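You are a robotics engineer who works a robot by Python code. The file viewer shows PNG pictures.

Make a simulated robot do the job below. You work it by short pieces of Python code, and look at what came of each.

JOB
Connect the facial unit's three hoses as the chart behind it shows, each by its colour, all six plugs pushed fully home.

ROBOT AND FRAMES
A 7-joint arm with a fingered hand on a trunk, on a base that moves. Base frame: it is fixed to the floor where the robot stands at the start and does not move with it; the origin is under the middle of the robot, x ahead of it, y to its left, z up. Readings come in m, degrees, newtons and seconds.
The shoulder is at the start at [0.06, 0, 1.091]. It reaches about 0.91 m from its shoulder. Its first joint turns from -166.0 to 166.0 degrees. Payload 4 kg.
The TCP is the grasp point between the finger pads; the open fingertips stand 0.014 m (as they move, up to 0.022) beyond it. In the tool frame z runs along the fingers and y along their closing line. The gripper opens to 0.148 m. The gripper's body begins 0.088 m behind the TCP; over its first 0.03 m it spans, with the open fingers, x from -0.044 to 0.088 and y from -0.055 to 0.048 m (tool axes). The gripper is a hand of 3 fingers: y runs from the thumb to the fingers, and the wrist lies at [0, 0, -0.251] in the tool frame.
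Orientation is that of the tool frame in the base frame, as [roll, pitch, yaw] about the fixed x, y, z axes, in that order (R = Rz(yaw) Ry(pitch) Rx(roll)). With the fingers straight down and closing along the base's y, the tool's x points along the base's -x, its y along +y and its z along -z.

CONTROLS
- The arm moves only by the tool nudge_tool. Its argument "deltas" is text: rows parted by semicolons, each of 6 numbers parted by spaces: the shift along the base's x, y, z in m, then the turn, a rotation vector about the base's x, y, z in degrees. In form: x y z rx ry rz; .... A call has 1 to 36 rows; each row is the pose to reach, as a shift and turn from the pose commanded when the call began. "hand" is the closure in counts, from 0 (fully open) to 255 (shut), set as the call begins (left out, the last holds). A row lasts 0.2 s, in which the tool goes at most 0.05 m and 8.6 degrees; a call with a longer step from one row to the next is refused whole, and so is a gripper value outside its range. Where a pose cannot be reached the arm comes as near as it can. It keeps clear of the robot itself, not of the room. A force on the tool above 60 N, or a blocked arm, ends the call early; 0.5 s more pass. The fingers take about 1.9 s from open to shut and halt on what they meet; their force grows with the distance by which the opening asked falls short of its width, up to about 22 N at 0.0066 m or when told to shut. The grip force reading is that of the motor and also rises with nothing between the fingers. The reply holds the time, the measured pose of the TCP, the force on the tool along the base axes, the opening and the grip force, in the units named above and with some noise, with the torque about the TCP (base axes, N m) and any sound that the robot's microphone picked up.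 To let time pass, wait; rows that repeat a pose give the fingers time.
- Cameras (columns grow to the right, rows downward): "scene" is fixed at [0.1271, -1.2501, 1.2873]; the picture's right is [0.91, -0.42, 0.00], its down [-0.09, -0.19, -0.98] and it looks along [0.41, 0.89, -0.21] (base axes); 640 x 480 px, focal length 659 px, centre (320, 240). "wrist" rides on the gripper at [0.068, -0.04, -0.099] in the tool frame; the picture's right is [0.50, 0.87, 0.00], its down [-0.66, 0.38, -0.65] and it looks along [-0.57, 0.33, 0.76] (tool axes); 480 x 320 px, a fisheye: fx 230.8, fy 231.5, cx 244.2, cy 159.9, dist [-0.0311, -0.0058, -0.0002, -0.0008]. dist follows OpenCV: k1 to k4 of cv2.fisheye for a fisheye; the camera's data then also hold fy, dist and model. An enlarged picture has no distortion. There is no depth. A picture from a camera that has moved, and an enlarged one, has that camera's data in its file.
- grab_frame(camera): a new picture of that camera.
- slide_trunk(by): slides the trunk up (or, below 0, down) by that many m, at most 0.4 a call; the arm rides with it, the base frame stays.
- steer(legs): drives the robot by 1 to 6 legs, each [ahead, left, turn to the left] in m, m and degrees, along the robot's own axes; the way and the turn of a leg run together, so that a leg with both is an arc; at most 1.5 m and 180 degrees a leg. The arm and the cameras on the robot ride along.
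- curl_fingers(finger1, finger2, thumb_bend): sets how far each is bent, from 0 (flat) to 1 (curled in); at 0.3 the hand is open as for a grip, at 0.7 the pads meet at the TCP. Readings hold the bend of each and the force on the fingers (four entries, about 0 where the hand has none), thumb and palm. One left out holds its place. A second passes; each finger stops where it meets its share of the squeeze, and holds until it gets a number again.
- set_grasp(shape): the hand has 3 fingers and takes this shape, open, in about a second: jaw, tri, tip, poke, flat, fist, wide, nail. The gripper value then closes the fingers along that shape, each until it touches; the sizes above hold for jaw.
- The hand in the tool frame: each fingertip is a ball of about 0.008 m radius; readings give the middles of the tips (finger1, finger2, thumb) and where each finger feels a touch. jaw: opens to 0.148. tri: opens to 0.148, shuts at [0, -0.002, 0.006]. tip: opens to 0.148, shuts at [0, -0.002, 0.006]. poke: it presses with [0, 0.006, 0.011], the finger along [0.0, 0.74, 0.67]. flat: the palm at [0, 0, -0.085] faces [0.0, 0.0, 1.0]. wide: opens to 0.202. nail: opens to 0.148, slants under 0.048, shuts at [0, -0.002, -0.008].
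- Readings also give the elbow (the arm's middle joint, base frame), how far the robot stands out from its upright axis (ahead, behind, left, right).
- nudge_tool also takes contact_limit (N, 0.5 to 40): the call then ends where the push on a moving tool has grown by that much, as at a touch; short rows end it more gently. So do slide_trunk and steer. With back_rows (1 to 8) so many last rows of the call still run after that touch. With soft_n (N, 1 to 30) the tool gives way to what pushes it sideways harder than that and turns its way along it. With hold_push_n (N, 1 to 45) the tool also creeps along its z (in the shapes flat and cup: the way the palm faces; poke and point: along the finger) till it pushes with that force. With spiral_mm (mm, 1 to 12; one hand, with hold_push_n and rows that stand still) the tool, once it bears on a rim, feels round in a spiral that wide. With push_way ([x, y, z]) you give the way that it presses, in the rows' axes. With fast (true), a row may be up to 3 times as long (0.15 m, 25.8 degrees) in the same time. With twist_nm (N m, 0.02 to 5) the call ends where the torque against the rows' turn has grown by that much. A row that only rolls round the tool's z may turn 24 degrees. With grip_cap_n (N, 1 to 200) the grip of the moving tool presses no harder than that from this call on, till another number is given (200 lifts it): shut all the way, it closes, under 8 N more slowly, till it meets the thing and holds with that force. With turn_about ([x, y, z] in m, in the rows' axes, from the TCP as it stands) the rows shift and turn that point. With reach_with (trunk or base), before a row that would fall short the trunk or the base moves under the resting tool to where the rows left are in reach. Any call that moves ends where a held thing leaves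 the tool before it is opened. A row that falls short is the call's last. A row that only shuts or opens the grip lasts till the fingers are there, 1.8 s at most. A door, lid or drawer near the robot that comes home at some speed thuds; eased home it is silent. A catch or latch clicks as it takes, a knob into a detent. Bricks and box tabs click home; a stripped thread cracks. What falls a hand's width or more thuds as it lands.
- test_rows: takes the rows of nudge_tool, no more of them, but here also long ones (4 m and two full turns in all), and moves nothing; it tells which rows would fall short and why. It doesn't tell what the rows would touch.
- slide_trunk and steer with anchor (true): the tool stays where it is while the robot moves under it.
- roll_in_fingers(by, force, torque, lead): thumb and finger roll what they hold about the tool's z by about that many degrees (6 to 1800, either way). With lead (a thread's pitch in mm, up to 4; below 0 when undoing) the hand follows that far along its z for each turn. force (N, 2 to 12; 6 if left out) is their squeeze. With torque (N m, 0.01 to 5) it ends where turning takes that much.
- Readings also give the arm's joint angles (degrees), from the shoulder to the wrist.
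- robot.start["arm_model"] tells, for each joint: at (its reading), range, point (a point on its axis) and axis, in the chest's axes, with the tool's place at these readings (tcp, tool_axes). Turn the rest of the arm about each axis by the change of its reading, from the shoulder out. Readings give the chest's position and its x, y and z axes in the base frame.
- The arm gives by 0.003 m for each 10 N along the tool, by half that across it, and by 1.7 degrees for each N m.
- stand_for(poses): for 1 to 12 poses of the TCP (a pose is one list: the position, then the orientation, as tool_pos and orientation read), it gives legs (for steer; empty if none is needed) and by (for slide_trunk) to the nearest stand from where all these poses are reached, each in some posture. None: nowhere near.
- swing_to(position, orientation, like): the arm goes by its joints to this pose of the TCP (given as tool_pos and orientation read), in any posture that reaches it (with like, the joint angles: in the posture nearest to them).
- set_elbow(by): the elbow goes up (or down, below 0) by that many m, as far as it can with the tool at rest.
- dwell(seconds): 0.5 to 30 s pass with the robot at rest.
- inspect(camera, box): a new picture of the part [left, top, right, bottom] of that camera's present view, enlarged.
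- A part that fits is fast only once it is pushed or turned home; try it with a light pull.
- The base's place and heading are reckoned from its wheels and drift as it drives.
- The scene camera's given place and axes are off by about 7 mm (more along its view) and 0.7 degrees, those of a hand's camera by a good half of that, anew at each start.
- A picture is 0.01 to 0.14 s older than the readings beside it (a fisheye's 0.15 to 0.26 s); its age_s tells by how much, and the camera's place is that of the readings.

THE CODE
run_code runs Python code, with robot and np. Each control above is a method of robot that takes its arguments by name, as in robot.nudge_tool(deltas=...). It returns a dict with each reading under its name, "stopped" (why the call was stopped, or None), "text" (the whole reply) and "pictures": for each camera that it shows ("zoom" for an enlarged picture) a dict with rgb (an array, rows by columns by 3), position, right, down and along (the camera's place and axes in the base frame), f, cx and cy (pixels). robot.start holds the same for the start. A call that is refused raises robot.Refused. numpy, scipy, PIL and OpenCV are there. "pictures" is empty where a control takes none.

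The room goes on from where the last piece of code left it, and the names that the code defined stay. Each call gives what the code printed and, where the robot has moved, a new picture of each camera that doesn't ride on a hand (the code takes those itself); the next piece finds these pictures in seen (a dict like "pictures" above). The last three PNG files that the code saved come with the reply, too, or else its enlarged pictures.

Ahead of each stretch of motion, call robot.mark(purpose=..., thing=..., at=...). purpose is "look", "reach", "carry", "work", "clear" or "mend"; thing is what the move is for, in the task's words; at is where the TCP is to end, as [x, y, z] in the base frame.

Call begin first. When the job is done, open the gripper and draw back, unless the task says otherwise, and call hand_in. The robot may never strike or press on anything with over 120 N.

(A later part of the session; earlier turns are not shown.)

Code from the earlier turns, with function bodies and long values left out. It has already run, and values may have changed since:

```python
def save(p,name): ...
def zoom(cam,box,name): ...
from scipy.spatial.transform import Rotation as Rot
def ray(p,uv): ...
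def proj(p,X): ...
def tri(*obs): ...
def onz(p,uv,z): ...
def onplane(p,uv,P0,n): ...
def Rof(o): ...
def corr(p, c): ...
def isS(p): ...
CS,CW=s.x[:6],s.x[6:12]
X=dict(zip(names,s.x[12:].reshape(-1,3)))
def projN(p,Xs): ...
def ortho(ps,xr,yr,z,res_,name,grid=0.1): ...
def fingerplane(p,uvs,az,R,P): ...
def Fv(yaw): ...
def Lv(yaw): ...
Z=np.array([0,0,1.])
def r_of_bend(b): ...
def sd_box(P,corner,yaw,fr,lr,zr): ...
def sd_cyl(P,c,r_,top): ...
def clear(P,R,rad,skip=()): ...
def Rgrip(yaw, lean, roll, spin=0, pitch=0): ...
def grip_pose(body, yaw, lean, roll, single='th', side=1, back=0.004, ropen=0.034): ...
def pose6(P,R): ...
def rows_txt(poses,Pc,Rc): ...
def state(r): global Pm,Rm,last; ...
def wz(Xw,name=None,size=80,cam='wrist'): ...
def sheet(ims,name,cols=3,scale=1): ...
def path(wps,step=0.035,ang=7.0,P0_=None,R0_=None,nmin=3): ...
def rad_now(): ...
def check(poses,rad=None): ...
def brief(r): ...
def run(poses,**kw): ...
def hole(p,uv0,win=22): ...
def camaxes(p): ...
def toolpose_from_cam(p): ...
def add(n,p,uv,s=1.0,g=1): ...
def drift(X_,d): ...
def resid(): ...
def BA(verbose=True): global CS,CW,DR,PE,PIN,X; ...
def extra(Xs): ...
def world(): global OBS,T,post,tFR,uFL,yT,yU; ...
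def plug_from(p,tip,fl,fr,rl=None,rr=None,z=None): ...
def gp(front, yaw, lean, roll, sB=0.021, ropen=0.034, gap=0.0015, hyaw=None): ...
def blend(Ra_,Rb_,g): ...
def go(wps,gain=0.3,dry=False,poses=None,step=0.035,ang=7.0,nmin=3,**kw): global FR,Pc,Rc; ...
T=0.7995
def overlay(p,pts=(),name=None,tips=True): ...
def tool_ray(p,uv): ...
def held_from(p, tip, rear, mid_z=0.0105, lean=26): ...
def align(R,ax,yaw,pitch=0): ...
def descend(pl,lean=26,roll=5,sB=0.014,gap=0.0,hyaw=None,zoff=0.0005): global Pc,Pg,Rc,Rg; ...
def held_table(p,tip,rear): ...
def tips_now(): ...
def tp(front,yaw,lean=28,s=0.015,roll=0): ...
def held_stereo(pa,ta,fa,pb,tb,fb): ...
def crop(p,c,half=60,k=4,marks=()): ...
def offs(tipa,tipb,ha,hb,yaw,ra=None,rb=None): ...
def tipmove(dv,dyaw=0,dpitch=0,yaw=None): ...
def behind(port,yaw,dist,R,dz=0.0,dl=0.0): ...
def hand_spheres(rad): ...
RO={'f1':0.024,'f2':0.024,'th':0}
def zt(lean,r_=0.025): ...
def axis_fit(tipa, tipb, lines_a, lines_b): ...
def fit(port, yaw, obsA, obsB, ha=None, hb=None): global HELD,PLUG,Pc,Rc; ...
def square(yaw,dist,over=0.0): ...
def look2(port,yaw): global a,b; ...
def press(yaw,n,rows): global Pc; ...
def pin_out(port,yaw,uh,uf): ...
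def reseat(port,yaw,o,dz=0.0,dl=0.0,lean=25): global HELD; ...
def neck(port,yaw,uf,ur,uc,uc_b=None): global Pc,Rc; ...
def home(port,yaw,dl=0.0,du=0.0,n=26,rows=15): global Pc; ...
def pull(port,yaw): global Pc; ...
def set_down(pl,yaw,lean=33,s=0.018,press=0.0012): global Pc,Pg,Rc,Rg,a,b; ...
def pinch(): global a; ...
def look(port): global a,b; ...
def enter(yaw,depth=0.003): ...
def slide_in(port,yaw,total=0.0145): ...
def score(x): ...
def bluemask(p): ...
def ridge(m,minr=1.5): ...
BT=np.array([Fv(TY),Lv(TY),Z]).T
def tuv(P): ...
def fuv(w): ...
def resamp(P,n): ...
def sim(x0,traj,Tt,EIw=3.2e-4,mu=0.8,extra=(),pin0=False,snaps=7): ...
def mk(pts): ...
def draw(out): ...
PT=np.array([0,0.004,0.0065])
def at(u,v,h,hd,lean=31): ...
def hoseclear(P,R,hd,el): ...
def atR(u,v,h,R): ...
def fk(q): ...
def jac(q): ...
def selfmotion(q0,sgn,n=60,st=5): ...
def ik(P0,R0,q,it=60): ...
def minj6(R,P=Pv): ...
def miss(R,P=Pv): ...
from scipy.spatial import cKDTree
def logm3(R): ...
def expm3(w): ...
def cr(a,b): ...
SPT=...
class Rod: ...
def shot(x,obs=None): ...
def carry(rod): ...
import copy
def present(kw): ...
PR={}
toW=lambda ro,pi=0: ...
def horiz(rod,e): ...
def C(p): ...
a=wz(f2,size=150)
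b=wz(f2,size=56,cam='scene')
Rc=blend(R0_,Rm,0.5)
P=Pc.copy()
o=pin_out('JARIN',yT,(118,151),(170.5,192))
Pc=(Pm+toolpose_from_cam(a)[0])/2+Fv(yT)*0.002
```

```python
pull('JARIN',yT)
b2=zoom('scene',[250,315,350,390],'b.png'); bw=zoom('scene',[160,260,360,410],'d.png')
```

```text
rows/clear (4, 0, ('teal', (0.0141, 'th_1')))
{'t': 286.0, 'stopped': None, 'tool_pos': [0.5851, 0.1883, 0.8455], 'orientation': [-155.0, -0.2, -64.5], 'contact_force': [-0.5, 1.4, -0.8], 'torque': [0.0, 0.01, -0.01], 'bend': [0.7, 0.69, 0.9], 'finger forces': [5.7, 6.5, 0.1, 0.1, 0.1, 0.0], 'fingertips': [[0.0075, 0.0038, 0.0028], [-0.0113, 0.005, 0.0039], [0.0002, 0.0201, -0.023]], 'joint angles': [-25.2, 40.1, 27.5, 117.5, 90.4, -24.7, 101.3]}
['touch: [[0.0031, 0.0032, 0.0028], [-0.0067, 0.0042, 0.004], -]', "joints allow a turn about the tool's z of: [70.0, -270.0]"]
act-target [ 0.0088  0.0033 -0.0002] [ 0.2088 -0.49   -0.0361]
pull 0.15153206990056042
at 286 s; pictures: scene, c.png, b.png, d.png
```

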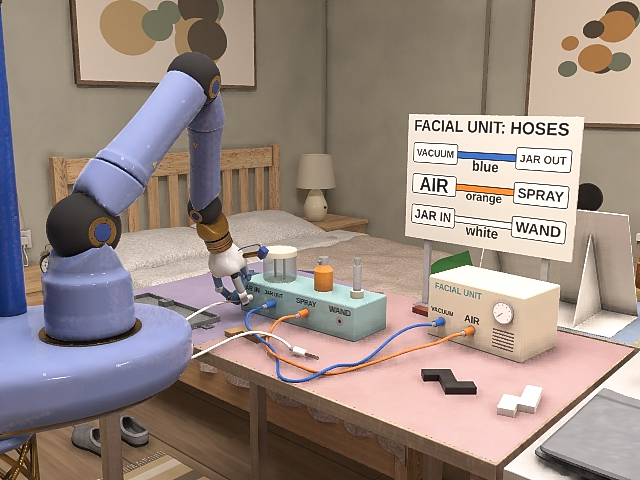

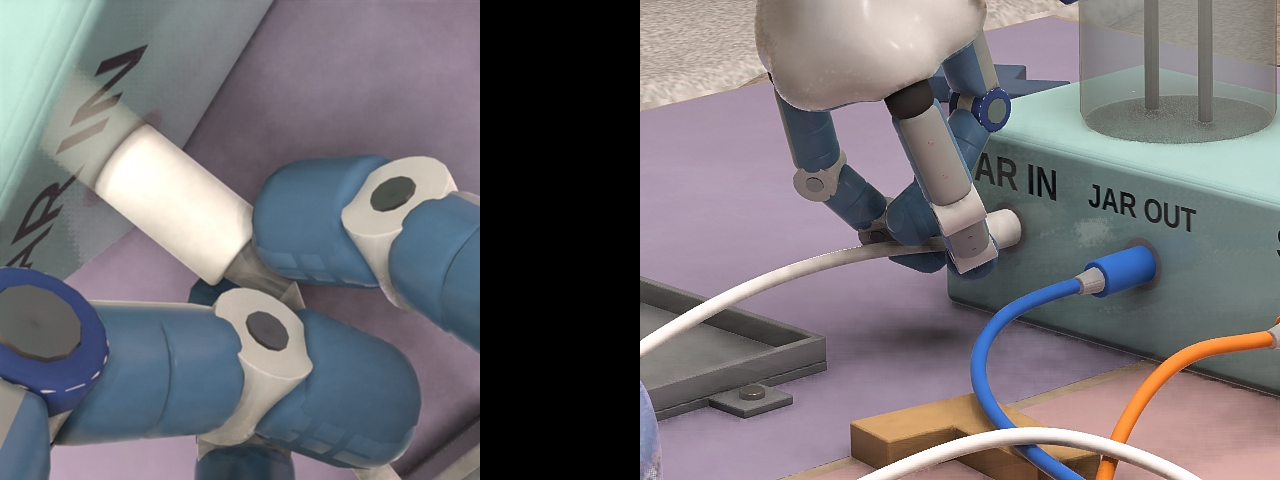

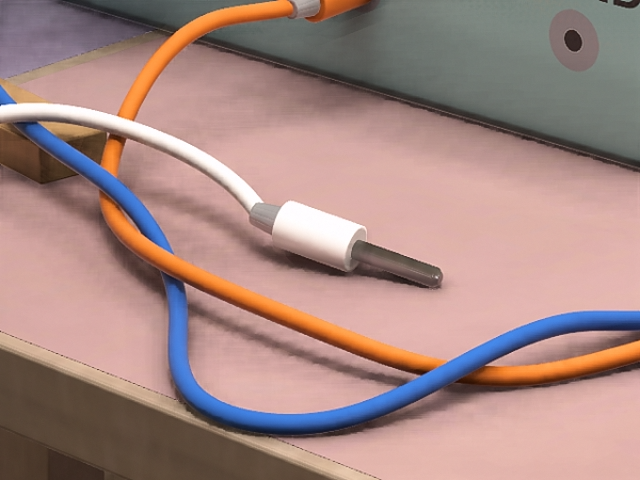

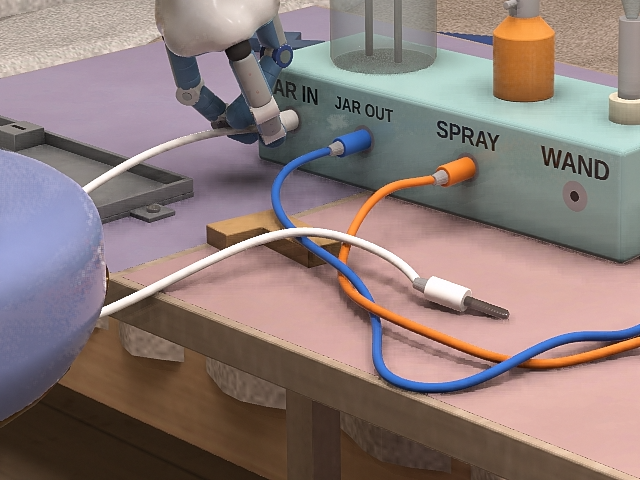

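```python
r=go(None,poses=[(Pc-Fv(yT)*d,Rc) for d in (0.002,0.0035)])
print('pull',np.array(r['contact_force'])@Fv(yT)); look2('JARIN',yT)
qb=C(b2); t,f,r_=[onz(qb,u,T+h) for u,h in zip([(434,277),(357,248),(283,222)],(0.0035,0.008,0.012))]; d=t-r_; print(f,tuv(f),np.degrees(np.arctan2(d[1],d[0])),np.linalg.norm(t-f),np.linalg.norm(f-r_)); W2f=f; W2y=float(np.degrees(np.arctan2(d[1],d[0])))
```

```text
rows/clear (2, 0, ('teal', (0.0178, 'th_1')))
{'t': 286.9, 'stopped': None, 'tool_pos': [0.5842, 0.1874, 0.8442], 'orientation': [-155.0, -0.2, -64.5], 'contact_force': [5.4, 5.4, -0.8], 'torque': [0.01, -0.04, 0.01], 'bend': [0.71, 0.69, 0.9], 'finger forces': [4.4, 6.0, 0.0, 0.1, 0.0, 0.0], 'fingertips': [[0.0079, 0.0015, 0.0028], [-0.0121, 0.0031, 0.005], [0.0002, 0.0201, -0.023]], 'joint angles': [-25.3, 39.7, 27.4, 118.3, 89.2, -24.6, 102.9]}
['touch: [[0.0026, 0.0009, 0.0026], [-0.0059, 0.0012, 0.0039], -]', "joints allow a turn about the tool's z of: [70.0, -270.0]"]
act-target [ 0.0025 -0.0002 -0.0012] [-0.0211  0.0038 -0.0166]
pull 7.1989086316723165
[ 0.62   -0.1127  0.8075] [ 0.5242 -0.3496  0.008 ] -50.84330186353538 0.027149074844511838 0.026193889747538637
at 287 s; pictures: scene, c.png
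```

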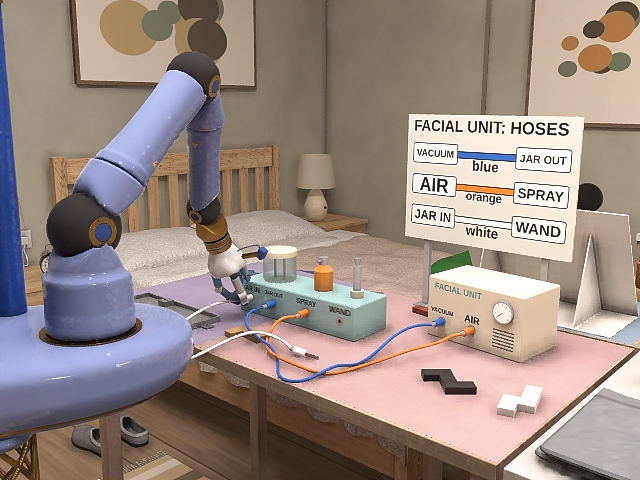

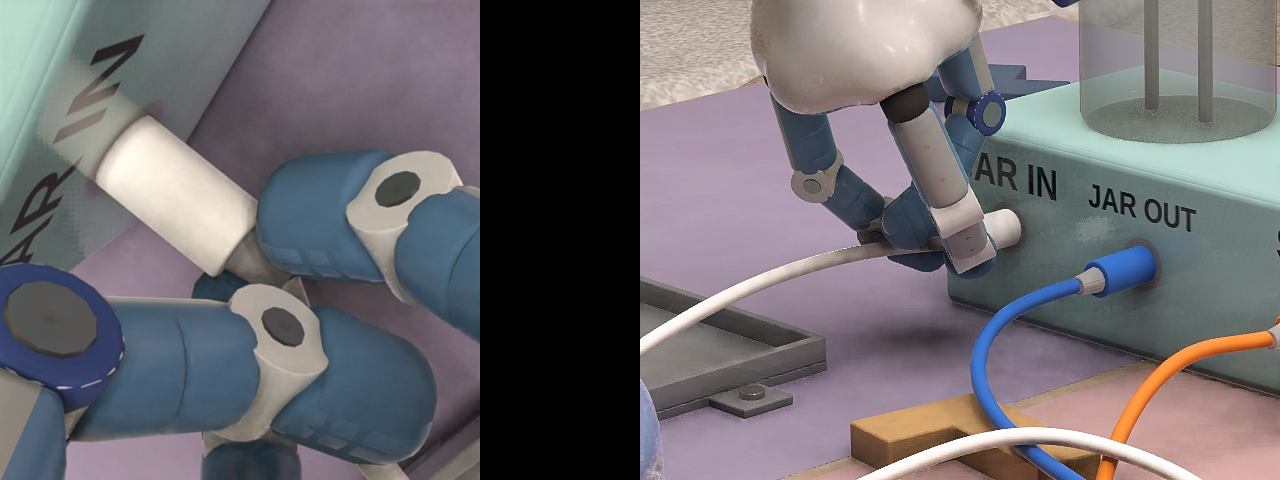

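```python
rod=copy.deepcopy(PR['a']); rod.go(1,[(0.62,0.08,0.035,52,0,15),(0.585,0.0,0.045,22,0,15),(0.627,-0.058,0.039,2,0,15)],1.5,0.2)
rod.go(2,[(0.521,-0.336,0.0105,-70,-8,28)],0.3,0.1); rod.fix[2]=None; rod.run(0.5); print(rod.ang(2)); RD=rod; ims=[shot(rod.x,np.array([(413,275),(380,250),(330,232),(280,235),(220,256),(150,290),(102,313),(85,192),(140,155),(200,134)])/3.2+[160,260])]
rod=copy.deepcopy(RD)
for w in [(0.525,-0.336,0.03,-62,0,28),(0.56,-0.33,0.038,-35,5,24),(0.59,-0.32,0.036,-15,7,20),(0.598,-0.32,0.034,-12,6,28),(0.598,-0.32,0.034,-12,6,13),(0.598,-0.32,0.038,-12,0,13),(0.598,-0.32,0.038,-12,0,0),(0.606,-0.327,0.039,2,0,13)]:
    rod.go(2,[w],0.45,0.35); print(w,horiz(rod,2).round(3))
ims.append(shot(rod.x)); sheet(ims,'c.png',2)
```

```text
(array([ 0.521, -0.336,  0.009]), 'yaw -68 pitch -6 roll 25')
(0.525, -0.336, 0.03, -62, 0, 28) [-0.198  0.002 -0.406 -0.001 -0.007  0.006]
(0.56, -0.33, 0.038, -35, 5, 24) [-0.456  0.129 -0.438 -0.003 -0.008 -0.005]
(0.59, -0.32, 0.036, -15, 7, 20) [-0.193  0.173 -0.365 -0.003 -0.001 -0.016]
(0.598, -0.32, 0.034, -12, 6, 28) [-0.662  0.318 -0.395 -0.005 -0.005 -0.016]
(0.598, -0.32, 0.034, -12, 6, 13) [-0.559  0.249 -0.296 -0.     0.002 -0.013]
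(0.598, -0.32, 0.038, -12, 0, 13) [-0.585  0.287 -0.553 -0.004 -0.014 -0.014]
(0.598, -0.32, 0.038, -12, 0, 0) [-0.543  0.264 -0.455 -0.    -0.007 -0.013]
(0.606, -0.327, 0.039, 2, 0, 13) [-0.148  0.287 -0.467 -0.004 -0.01  -0.028]
at 287 s; pictures: c.png
```

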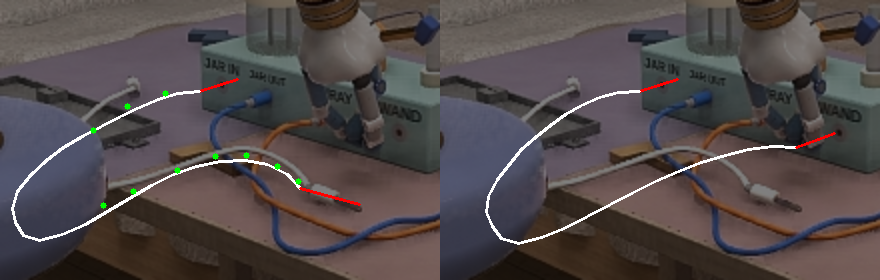

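```python
HELD=None; yw=W2y; lean=19; fr=W2f+np.array([0,0.0015,0])
Pg,Rg=tp(fr,yw,lean,0.0175); Pg[2]=zt(lean,0.022)
wps=[(Pc+Z*0.028-Fv(yT)*0.015,Rc),(fuv((0.565,-0.17,0.092)),Rgrip(2,27,0,90)),(fuv((0.535,-0.29,0.082)),Rgrip(-36,23,0,90)),(Pg+Z*0.042,Rg)]
pp=path(wps,step=0.036,ang=7.5,P0_=Pc,R0_=Rc)
print([ (list(clear(P,R,RO).items())[0]) for P,R in pp])
tx=robot.test_rows(deltas=rows_txt(pp+[(Pg+Z*0.02,Rg),(Pg,Rg)],Pc,Rc))['text']; print(tx)
if tx.startswith('every'):
    robot.mark(purpose='clear',thing='white hose plug in JAR IN',at=list(wps[0][0]))
    r=robot.curl_fingers(finger1=0.622,finger2=0.622); state(r)
    robot.mark(purpose='reach',thing='white hose plug for WAND',at=list(Pg))
    r=go(None,poses=pp)
    a=wz(fr,size=150); b=wz(fr,size=90,cam='scene')
    sheet([crop(a,proj(corr(a,CW),fr),120,3),crop(b,proj(C(b),fr),120,3)],'c.png',2)
```

```text
[('teal', (0.0341, 'th_1')), ('teal', (0.0484, 'f2_tip')), ('teal', (0.0543, 'f2_tip')), ('teal', (0.0627, 'f2_tip')), ('teal', (0.07, 'f2_tip')), ('teal', (0.0746, 'f2_tip')), ('teal', (0.0782, 'f2_2')), ('teal', (0.0807, 'f2_2')), ('teal', (0.0829, 'f2_2')), ('teal', (0.0839, 'f2_2')), ('teal', (0.0857, 'f2_2')), ('teal', (0.0873, 'f2_1')), ('teal', (0.0871, 'f2_1')), ('teal', (0.087, 'f2_1'))]
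every row is in reach
fingertips at the last pose, as now bent (base frame): [[0.604, -0.106, 0.816], [0.619, -0.093, 0.814], [0.594, -0.082, 0.834]]
rows/clear (14, 0, ('teal', (0.0341, 'th_1')))
{'t': 292.1, 'stopped': None, 'tool_pos': [0.6121, -0.1001, 0.86], 'orientation': [-161.1, 0.2, -140.8], 'contact_force': [-0.6, 0.5, 0.7], 'torque': [-0.02, 0.01, 0.05], 'bend': [0.62, 0.62, 0.9], 'finger forces': [0.0, 0.0, 0.1, 0.0, 0.0, 0.0], 'fingertips': [[0.0195, 0.0111, 0.0044], [-0.02, 0.0114, 0.0066], [0.0004, 0.0192, -0.019]], 'joint angles': [-4.2, 29.9, 17.1, 126.6, 121.2, -30.8, 122.3]}
["joints allow a turn about the tool's z of: [80.0, -300.0]"]
act-target [ 0.0001  0.0012 -0.0011] [ 0.1657 -0.0644  0.0467]
at 292 s; pictures: scene, c.png
```

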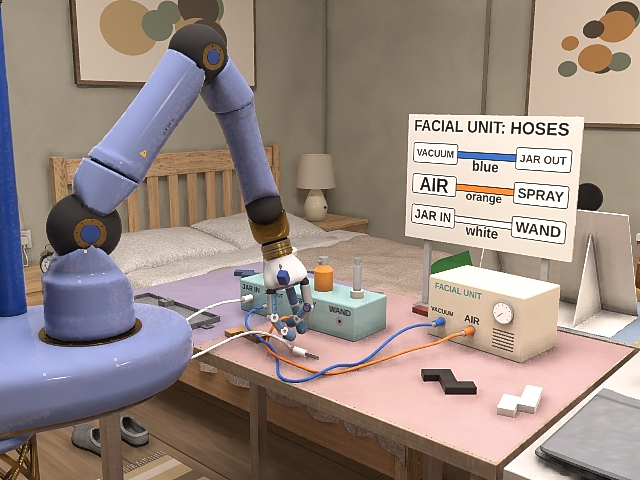

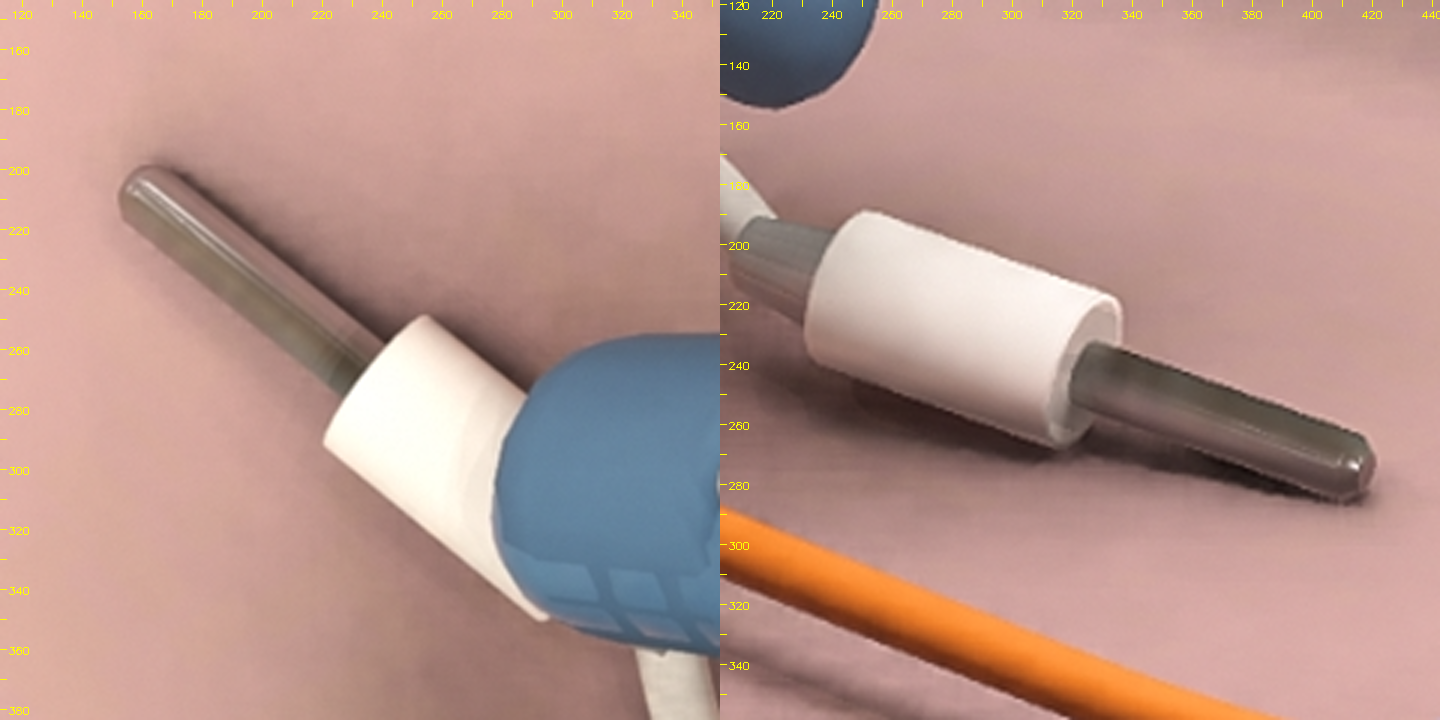

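```python
qa=corr(a,CW); t2=onz(qa,(164,210),T+0.0035); f2=onz(qa,(237.5,269.5),T+0.008); yw=float(np.degrees(np.arctan2(*(t2-f2)[[1,0]]))); print(t2,f2,yw,np.linalg.norm(t2-f2))
P0_,R0_=toolpose_from_cam(a); Pc=(P0_+Pm)/2; Rc=blend(R0_,Rm,0.5)
Pg,Rg=tp(f2,yw,lean,0.0178); Pg[2]=zt(lean,0.022)-0.001
hs=[0.035,0.026,0.016,0.007,0.002,0.0]; ks=[0.3,0.75,1,1,1,1]
pp=[]
for h,k in zip(hs,ks):
    P=Pc*(1-k)+Pg*k; P[2]=Pg[2]+h; pp.append((P,blend(Rc,Rg,k)))
r=go(None,poses=pp,gain=0.2)
a=wz(f2,size=150); b=wz(f2,size=90,cam='scene'); sheet([overlay(a),overlay(b)],'c.png',2)
```

```text
[ 0.6362 -0.1294  0.803 ] [ 0.6194 -0.1095  0.8075] -49.866861349167976 0.026421809208207976
rows/clear (6, 0, ('teal', (0.0867, 'f2_1')))
{'t': 293.8, 'stopped': None, 'tool_pos': [0.6129, -0.1025, 0.8182], 'orientation': [-161.2, 0.1, -139.8], 'contact_force': [0.2, 1.0, 1.4], 'torque': [0.02, -0.01, 0.0], 'bend': [0.62, 0.62, 0.9], 'finger forces': [0.7, 0.7, 0.0, 0.1, 0.0, 0.0], 'fingertips': [[0.0195, 0.0111, 0.0044], [-0.02, 0.0114, 0.0066], [0.0, 0.0186, -0.0182]], 'joint angles': [-8.8, 35.9, 11.7, 126.6, 111.7, -26.0, 131.8]}
['touch: [[0.0168, 0.0149, 0.0146], [-0.0152, 0.0155, 0.0147], -]', "joints allow a turn about the tool's z of: [80.0, -310.0]"]
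act-target [ 0.0011 -0.0018  0.0016] [ 0.1754 -0.0013  0.0698]
at 294 s; pictures: scene, c.png
```

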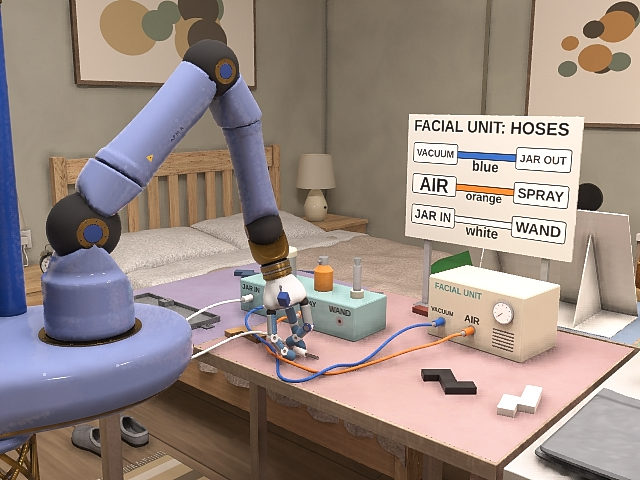

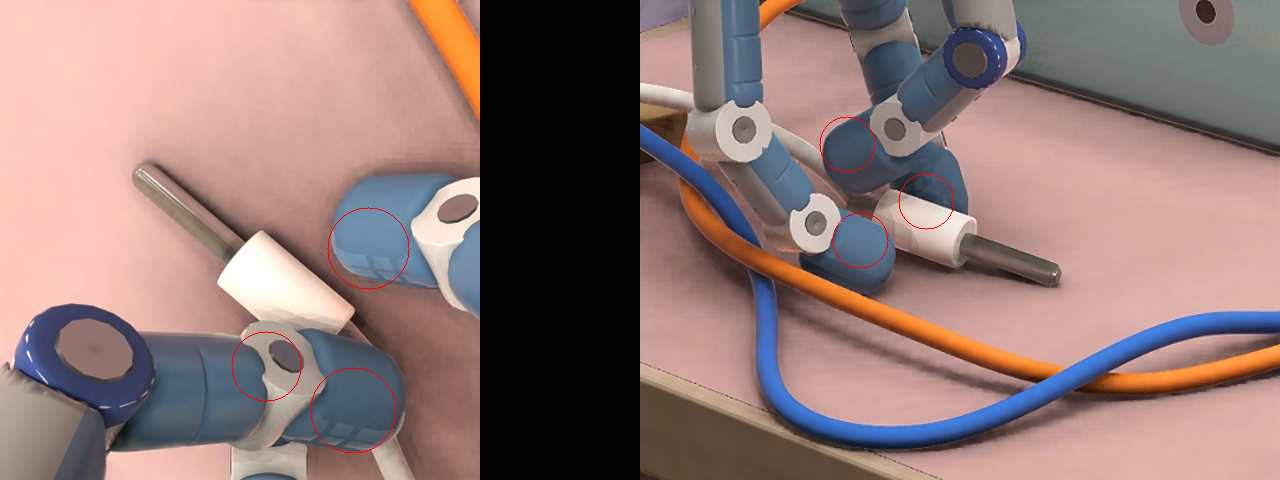

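```python
for v in (0.668,0.70):
    r=robot.curl_fingers(finger1=v,finger2=v); state(r); brief(r)
ft=np.array(last['fingertips']); ff=last['finger forces']
if min(ff[:2])>2.0 and abs(ft[0,0]+ft[1,0])<0.005:
    r=robot.curl_fingers(finger1=0.752,finger2=0.733); state(r); brief(r)
a=wz(f2,size=150); b=wz(f2,size=80,cam='scene'); sheet([crop(a,(230,240),140,3),crop(b,(330,240),140,3)],'c.png',2)
```

```text
{'t': 295.1, 'stopped': None, 'tool_pos': [0.6129, -0.1026, 0.8181], 'orientation': [-161.1, 0.1, -139.8], 'contact_force': [-0.4, -0.9, 0.2], 'torque': [-0.01, -0.01, 0.0], 'bend': [0.64, 0.65, 0.89], 'finger forces': [0.9, 1.0, 0.1, 0.1, 0.0, 0.0], 'fingertips': [[0.0141, 0.0114, 0.0047], [-0.0145, 0.0127, 0.005], [0.0, 0.0186, -0.0182]], 'joint angles': [-8.8, 35.9, 11.6, 126.6, 111.6, -26.0, 131.8]}
['mean force: [-0.25, 0.4, 1.95]', 'touch: [[0.0088, 0.0138, 0.0061], [-0.0073, 0.0133, 0.006], -]']
{'t': 296.0, 'stopped': None, 'tool_pos': [0.6128, -0.1027, 0.8184], 'orientation': [-161.1, 0.1, -139.7], 'contact_force': [0.0, -0.3, 1.0], 'torque': [0.0, 0.01, 0.02], 'bend': [0.65, 0.66, 0.9], 'finger forces': [2.5, 2.0, 0.1, 0.0, 0.0, 0.0], 'fingertips': [[0.0137, 0.0065, 0.0074], [-0.014, 0.0067, 0.0064], [0.0, 0.0186, -0.0182]], 'joint angles': [-8.8, 35.8, 11.6, 126.7, 111.7, -26.1, 131.8]}
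['mean force: [0.16, -0.26, 0.48]', 'touch: [[0.0091, 0.0076, 0.01], [-0.0077, 0.0076, 0.0088], -]']
at 296 s; pictures: scene, c.png
```

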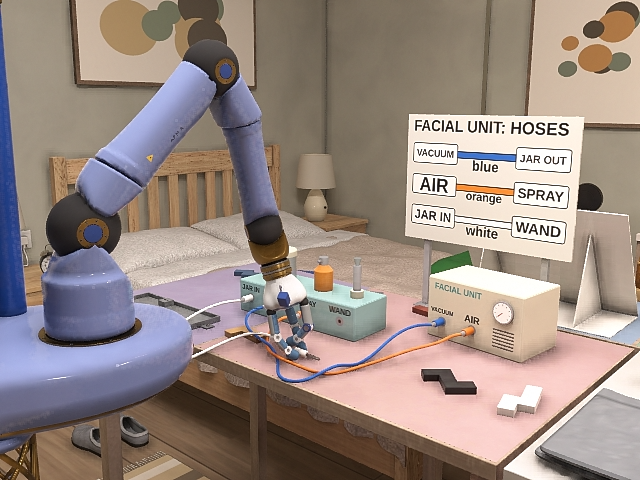

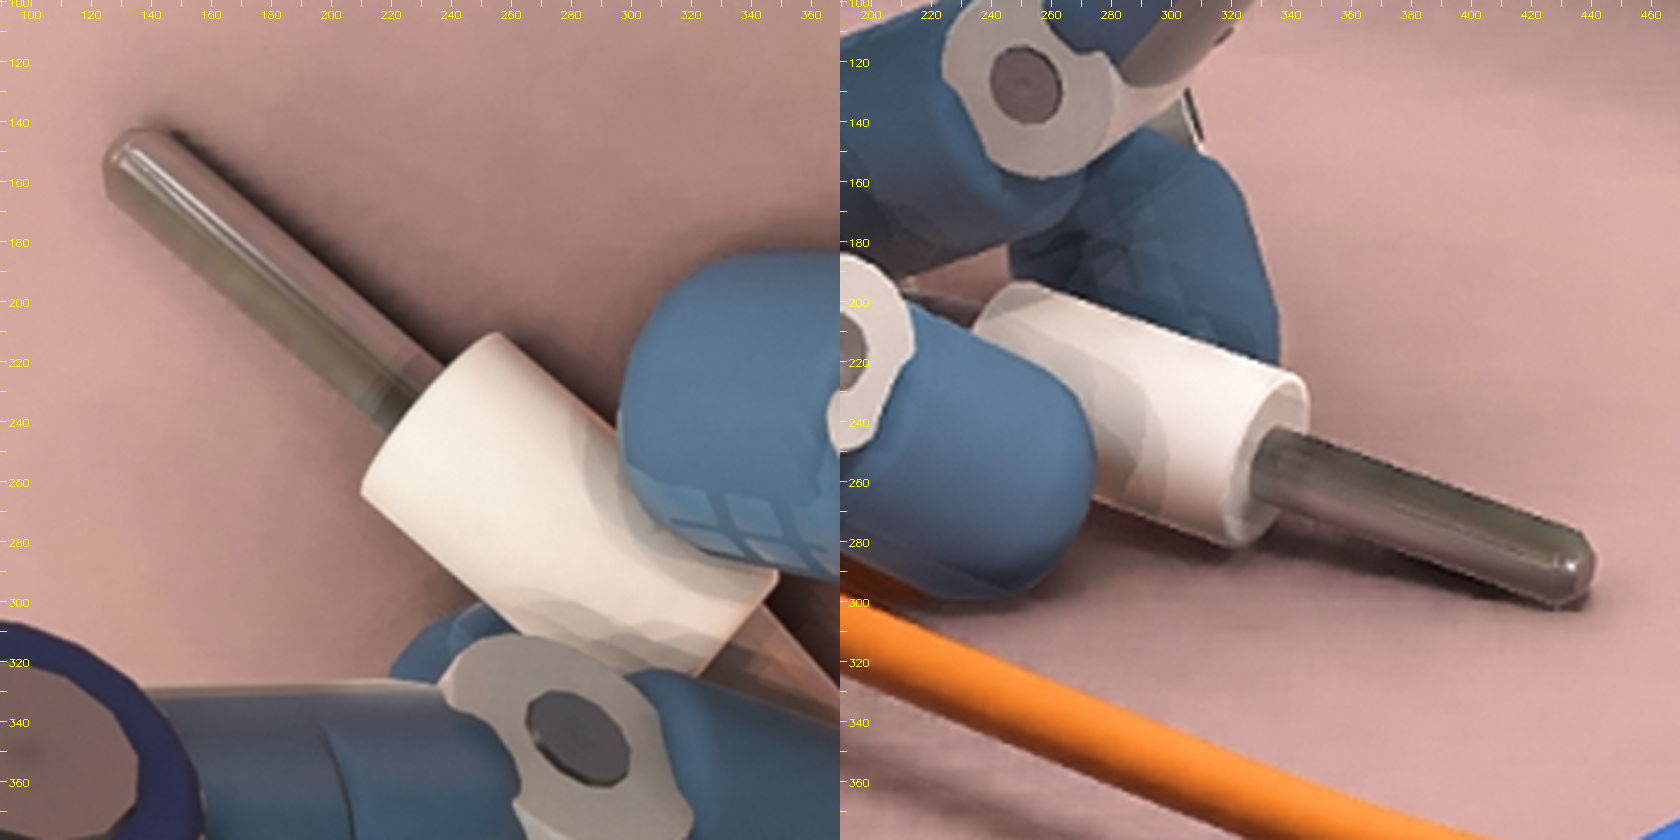

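```python
r=robot.curl_fingers(finger1=0.752,finger2=0.733); state(r); brief(r)
a=wz(f2,size=150); b=wz(f2,size=80,cam='scene'); sheet([crop(a,(230,240),140,3),crop(b,(330,240),140,3)],'c.png',2)
```

```text
{'t': 296.9, 'stopped': None, 'tool_pos': [0.6128, -0.1025, 0.818], 'orientation': [-161.1, 0.1, -139.7], 'contact_force': [1.2, 0.2, 0.6], 'torque': [-0.01, -0.01, 0.01], 'bend': [0.67, 0.67, 0.93], 'finger forces': [7.4, 7.5, 0.0, 0.0, 0.1, 0.0], 'fingertips': [[0.0126, 0.0024, 0.0063], [-0.0133, 0.0031, 0.0061], [0.0008, 0.019, -0.0187]], 'joint angles': [-8.8, 35.9, 11.6, 126.7, 111.6, -26.0, 131.8]}
['mean force: [0.02, -0.11, 0.31]', 'touch: [[0.0084, 0.0039, 0.0054], [-0.0072, 0.0025, 0.0061], -]']
at 297 s; pictures: scene, c.png
```

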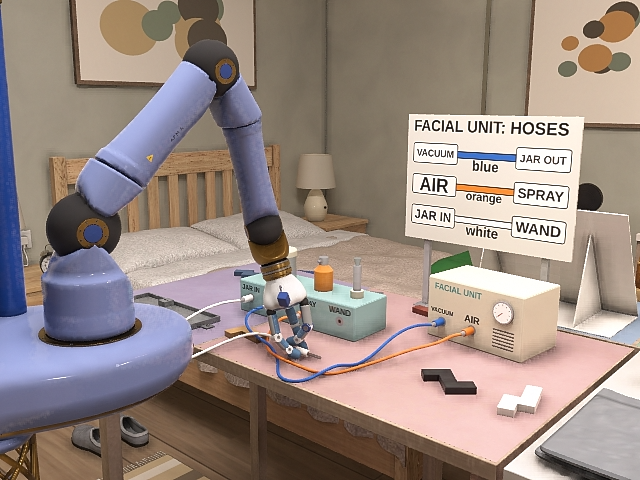

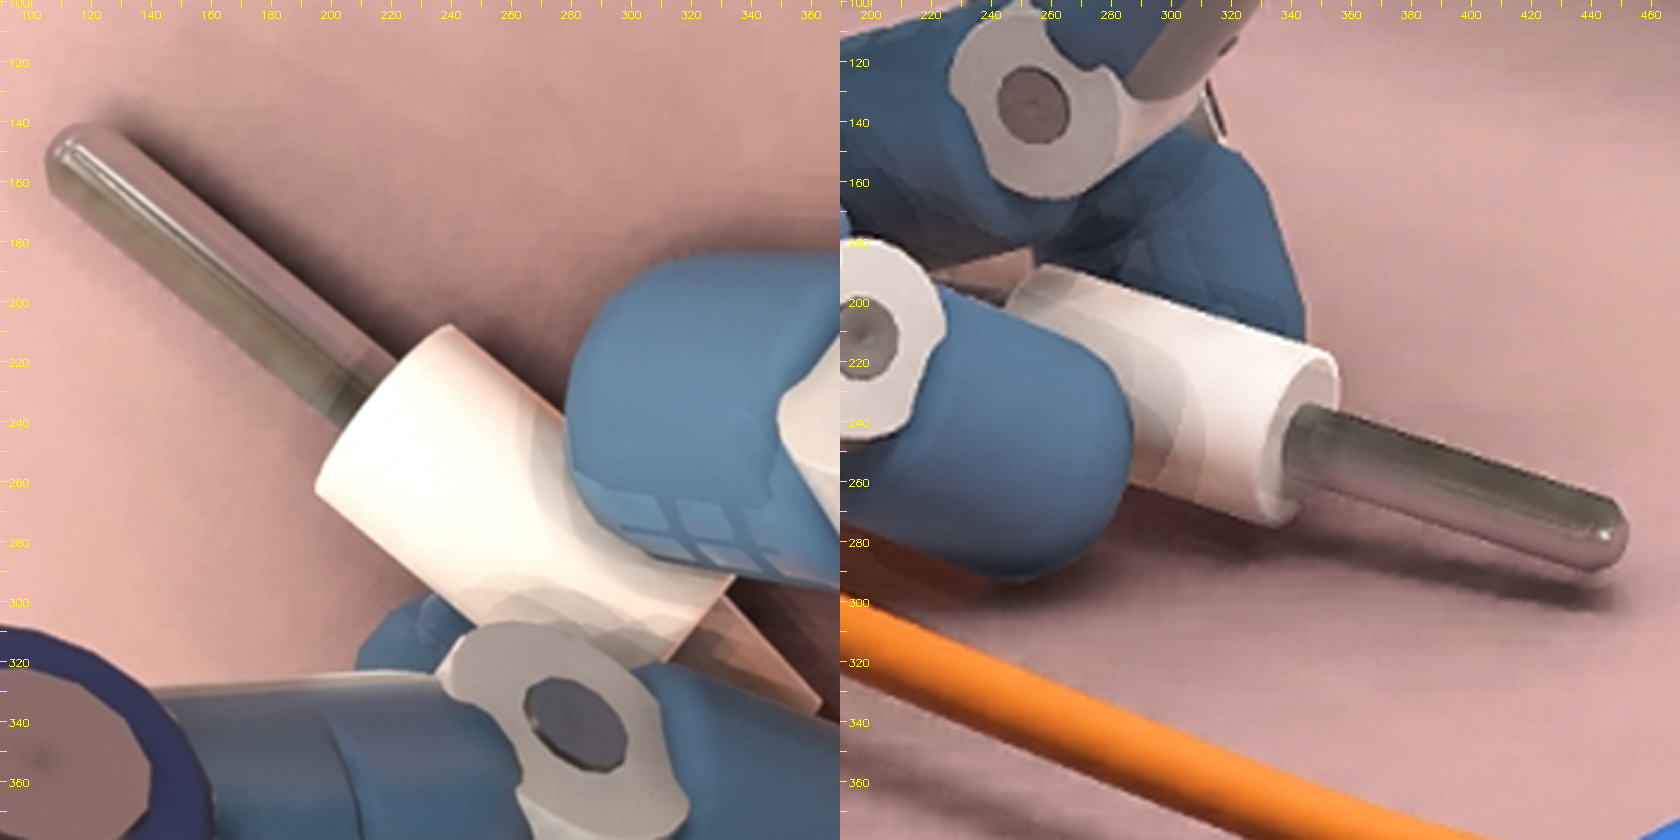

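```python
qa=corr(a,CW); qb=C(b); P0_,R0_=toolpose_from_cam(a); Pc=(P0_+Pm)/2; Rc=blend(R0_,Rm,0.5)
t_,e=tri((qa,(117,154)),(qb,(441,277))); f_,e2=tri((qa,(217.5,235)),(qb,(342,246))); print(t_,e,f_,e2)
t_=onz(qa,(117,154),t_[2]+0.001); f_=onz(qa,(217.5,235),f_[2]+0.001); ax=(t_-f_)/np.linalg.norm(t_-f_); print(np.linalg.norm(t_-f_),np.degrees(np.arctan2(ax[1],ax[0])),np.degrees(np.arcsin(ax[2])))
HELD=(R0_.T@(t_+ax*0.003-P0_),R0_.T@ax)
tch=np.array(last['touch'][:2],float).mean(0); w=tch-HELD[0]; print('pinch s',-w@HELD[1]-0.03,'off',R0_@(w-HELD[1]*(w@HELD[1])))
Rf=align(Rc,HELD[1],17,pitch=4.5); Rf=Rot.from_rotvec(Rf@HELD[1]*np.radians(-14)).as_matrix()@Rf
Pf=X['WAND']-Fv(yT)*0.009+Lv(yT)*0.004-Z*0.001-Rf@HELD[0]; print(tuv(Pf+Rf@PT),Rf[:,2]@BT)
p0=tuv(Pc+Rc@PT); Rm1=align(Rc,HELD[1],-42,pitch=-1)
wps=[atR(p0[0]+0.006,p0[1]+0.001,0.029,Rm1),atR(0.56,-0.328,0.038,blend(Rm1,Rf,0.55)),(Pf,Rf)]
pp=path(wps,step=0.017,ang=6.2,P0_=Pc,R0_=Rc)
print([ (list(clear(P,R,rad_now()).items())[0]) for P,R in pp])
S_,N_=hand_spheres(rad_now()); Wd=Pf+Fv(yT)*0.03+S_[:,:3]@Rf.T; dd=cKDTree(SPT).query(np.array([tuv(w_) for w_ in Wd]))[0]-S_[:,3]; print('to other hoses',dd.min(),N_[dd.argmin()],'lowest',(Wd[:,2]-S_[:,3]).min()-T)
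tx=robot.test_rows(deltas=rows_txt(pp,Pc,Rc))['text']; print(tx)
```

```text
[ 0.6411 -0.1354  0.8045] [0.0003, 0.0003] [ 0.6237 -0.1143  0.8075] [0.0001, 0.0001]
0.02748784662711925 -50.02129656850292 -6.413386399964041
pinch s 0.019047724512083565 off [-0.0002 -0.0006  0.003 ]
[ 0.5939 -0.3179  0.0361] [ 0.4686 -0.2694 -0.8413]
[('teal', (0.0923, 'f2_1')), ('teal', (0.0929, 'f2_1')), ('teal', (0.093, 'f2_1')), ('teal', (0.0905, 'pin')), ('teal', (0.0813, 'pin')), ('teal', (0.072, 'pin')), ('teal', (0.0627, 'pin')), ('teal', (0.0535, 'pin')), ('teal', (0.0446, 'pin')), ('teal', (0.0357, 'pin')), ('teal', (0.0269, 'pin')), ('teal', (0.0181, 'pin')), ('teal', (0.0116, 'pin')), ('teal', (0.0087, 'pin'))]
to other hoses 0.030885324603433274 f2_1 lowest 0.021525015450712837
every row is in reach
fingertips at the last pose, as now bent (base frame): [[0.673, -0.067, 0.84], [0.666, -0.043, 0.833], [0.643, -0.059, 0.85]]
at 297 s; pictures: scene
```

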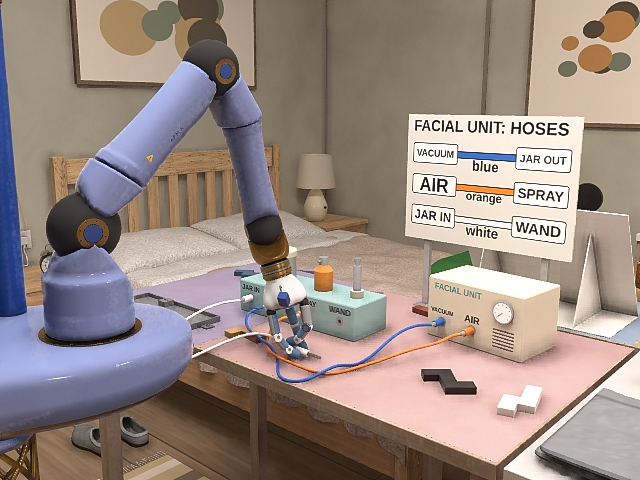

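```python
robot.mark(purpose='carry',thing='white hose plug to WAND',at=list(Pf))
r=go(None,poses=pp,gain=0.2)
look('WAND')
```

```text
rows/clear (14, 13, ('teal', (0.0087, 'pin')))
{'t': 300.2, 'stopped': None, 'tool_pos': [0.668, -0.0542, 0.8431], 'orientation': [-149.8, -13.9, -73.9], 'contact_force': [-0.4, -0.1, 0.3], 'torque': [0.0, 0.02, -0.02], 'bend': [0.67, 0.67, 0.91], 'finger forces': [7.6, 7.9, 0.0, 0.0, 0.1, 0.0], 'fingertips': [[0.0128, 0.0035, 0.0062], [-0.0133, 0.0031, 0.0061], [0.0008, 0.019, -0.0187]], 'joint angles': [-12.9, 34.1, 8.3, 131.6, 48.5, -23.8, 127.6]}
['touch: [[0.0067, 0.0031, 0.0064], [-0.0077, 0.0029, 0.0061], -]', "joints allow a turn about the tool's z of: [120.0, -360.0]"]
act-target [-0.0031 -0.0011  0.0008] [ 0.1853 -0.2271 -0.0142]
pred a [[200.0, 214.0], [300.0, 295.0], [397.0, 373.0]] hole [158. 165.] b [[356.0, 223.0], [300.0, 245.0], [223.0, 275.0]] hole [388. 215.]
at 300 s; pictures: scene, c.png
```

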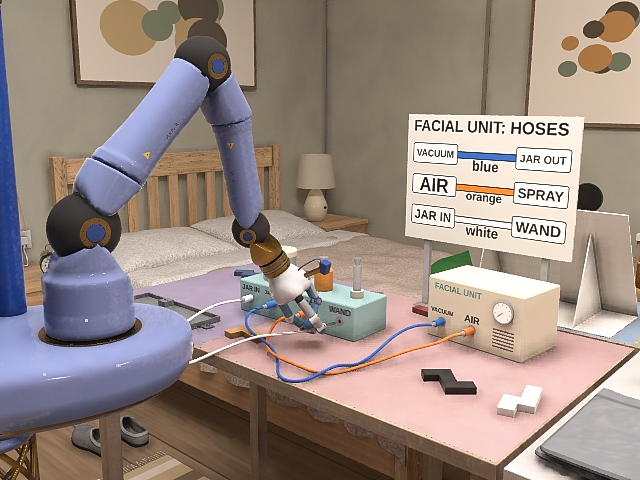

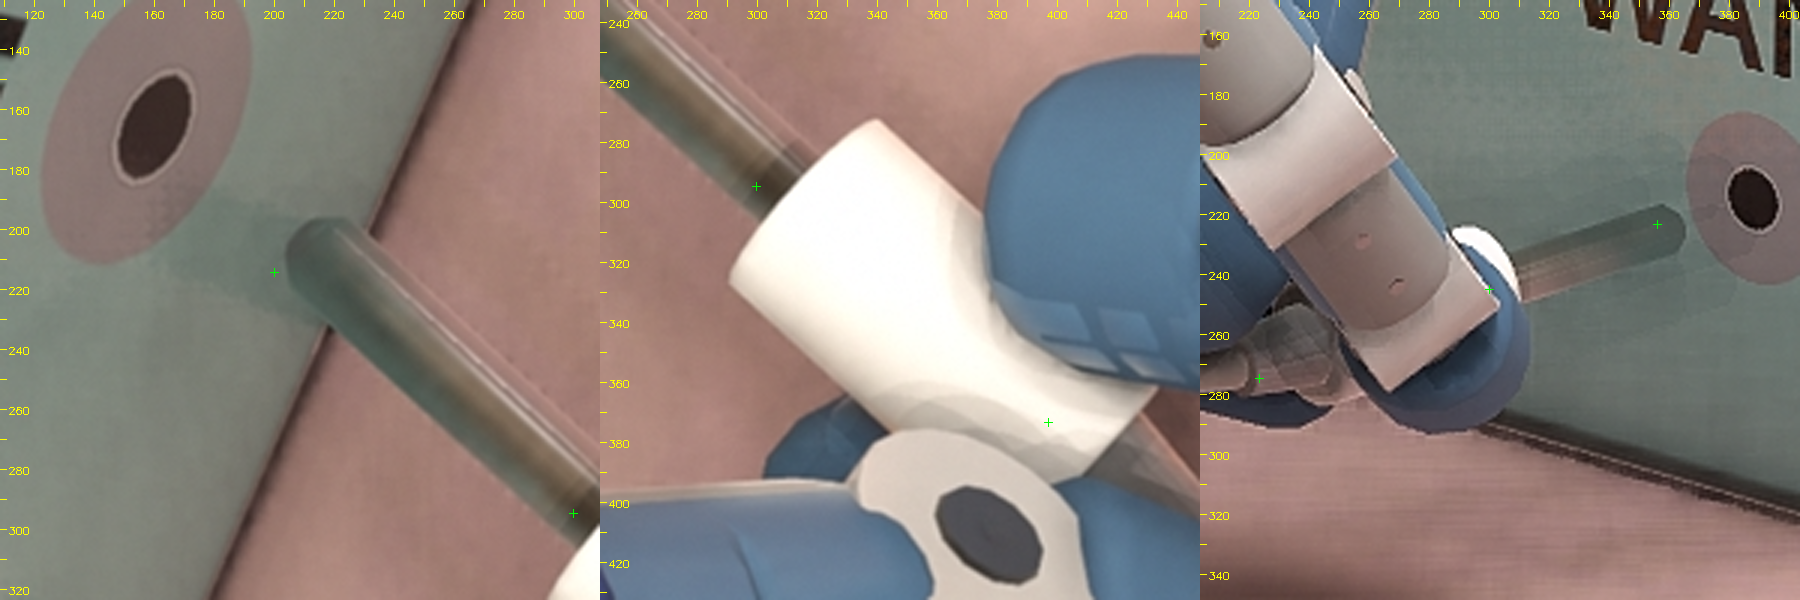

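```python
fit('WAND',yT,[(0,(218,210)),(0.027,(315.5,299)),(0.053,(411,387))],[(0,(357,225)),(0.063,(219,273))],(160,166),(388,215))
```

```text
yaw 13.2+-0.4 pitch 4.6+-0.5 | hole-tip fwd 0.0129 left -0.0009 up -0.0002 | rms 0.61 hole [ 0.7285 -0.0421  0.8385] sd [0.0004 0.0006 0.0004] pinch s 0.018
at 300 s; pictures: none, as the robot has not moved
```

```python
H,tip,ax=PLUG; d=H-tip; f=d@Fv(yT); lat=Lv(yT)*-0.0010+Z*0.0001; P=Pc.copy()
robot.mark(purpose='work',thing='white hose plug into WAND',at=list(Pc+Fv(yT)*0.043))
r=go(None,poses=[(P+lat*k+Fv(yT)*s,Rc) for s,k in ((0.003,0.6),(0.008,1),(0.0125,1),(f+0.002,1))],gain=0.0)
a=wz(X['WAND']-Fv(yT)*0.006,size=70); b=wz(X['WAND']-Fv(yT)*0.006,size=48,cam='scene'); sheet([a,b],'c.png',2)
```

```text
rows/clear (4, 3, ('teal', (-0.0021, 'pin')))
{'t': 301.5, 'stopped': None, 'tool_pos': [0.6816, -0.0478, 0.8441], 'orientation': [-149.8, -13.7, -73.9], 'contact_force': [-0.9, 0.5, 0.2], 'torque': [-0.03, 0.02, 0.0], 'bend': [0.67, 0.67, 0.89], 'finger forces': [7.8, 7.6, 0.1, 0.0, 0.0, 0.1], 'fingertips': [[0.0128, 0.0035, 0.0062], [-0.0133, 0.0031, 0.0061], [0.0008, 0.019, -0.0187]], 'joint angles': [-14.8, 35.1, 6.7, 128.5, 51.7, -22.1, 124.9]}
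['touch: [[0.0069, 0.0047, 0.0059], [-0.0074, 0.0031, 0.0057], -]', "joints allow a turn about the tool's z of: [120.0, -360.0]"]
act-target [-0.0007  0.0023  0.0006] [-0.0003 -0.0026 -0.0015]
at 301 s; pictures: scene, c.png
```

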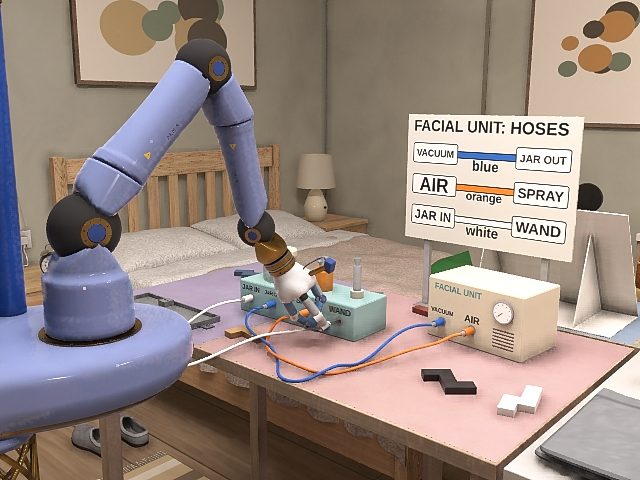

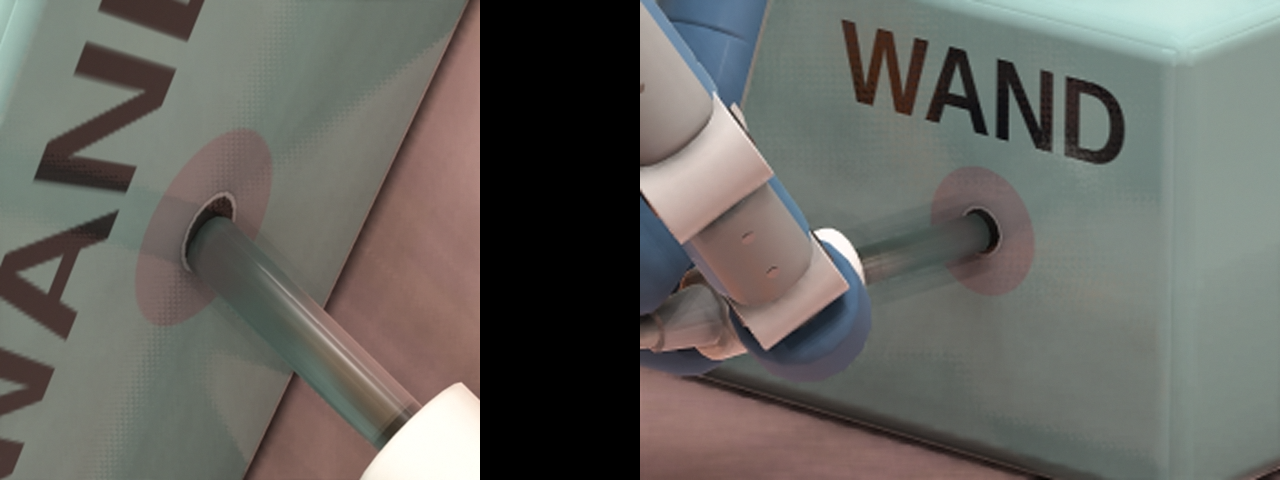

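```python
Rs=align(Rc,HELD[1],yT,pitch=0.5); pp=[]
for s,k in ((0.0038,0.04),(0.0055,0.28),(0.007,0.56),(0.009,0.82),(0.0115,0.97),(0.014,1)):
    R=blend(Rc,Rs,k); pp.append((H+(R@HELD[1])*s-R@HELD[0]-Lv(yT)*0.0012-Z*0.0003,R))
print([((P-Pc)@np.array([Fv(yT),Lv(yT),Z]).T).round(4) for P,R in pp])
r=go(None,poses=pp,gain=0.0)
look2('WAND',yT)
```

```text
[array([ 0.0016, -0.0023, -0.0002]), array([ 0.0029, -0.0048,  0.0007]), array([ 0.004 , -0.0075,  0.0016]), array([ 0.0059, -0.0099,  0.0024]), array([ 0.0084, -0.0112,  0.0029]), array([ 0.0109, -0.0114,  0.003 ])]
rows/clear (6, 5, ('teal', (-0.014, 'pin')))
{'t': 303.2, 'stopped': None, 'tool_pos': [0.695, -0.0531, 0.8465], 'orientation': [-154.2, -13.8, -60.7], 'contact_force': [-3.8, -0.3, -0.4], 'torque': [0.0, 0.0, -0.01], 'bend': [0.67, 0.67, 0.89], 'finger forces': [7.7, 8.2, 0.0, 0.0, 0.1, 0.0], 'fingertips': [[0.0125, 0.0059, 0.0064], [-0.0134, 0.0042, 0.007], [0.0008, 0.019, -0.0187]], 'joint angles': [-11.6, 34.5, 4.2, 125.0, 44.3, -11.2, 116.0]}
['touch: [[0.007, 0.0046, 0.0068], [-0.0079, 0.0041, 0.0064], -]', "joints allow a turn about the tool's z of: [140.0, -360.0]"]
act-target [-0.0014  0.0016 -0.0003] [-0.4456  0.0193 -0.1034]
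at 303 s; pictures: scene, c.png
```

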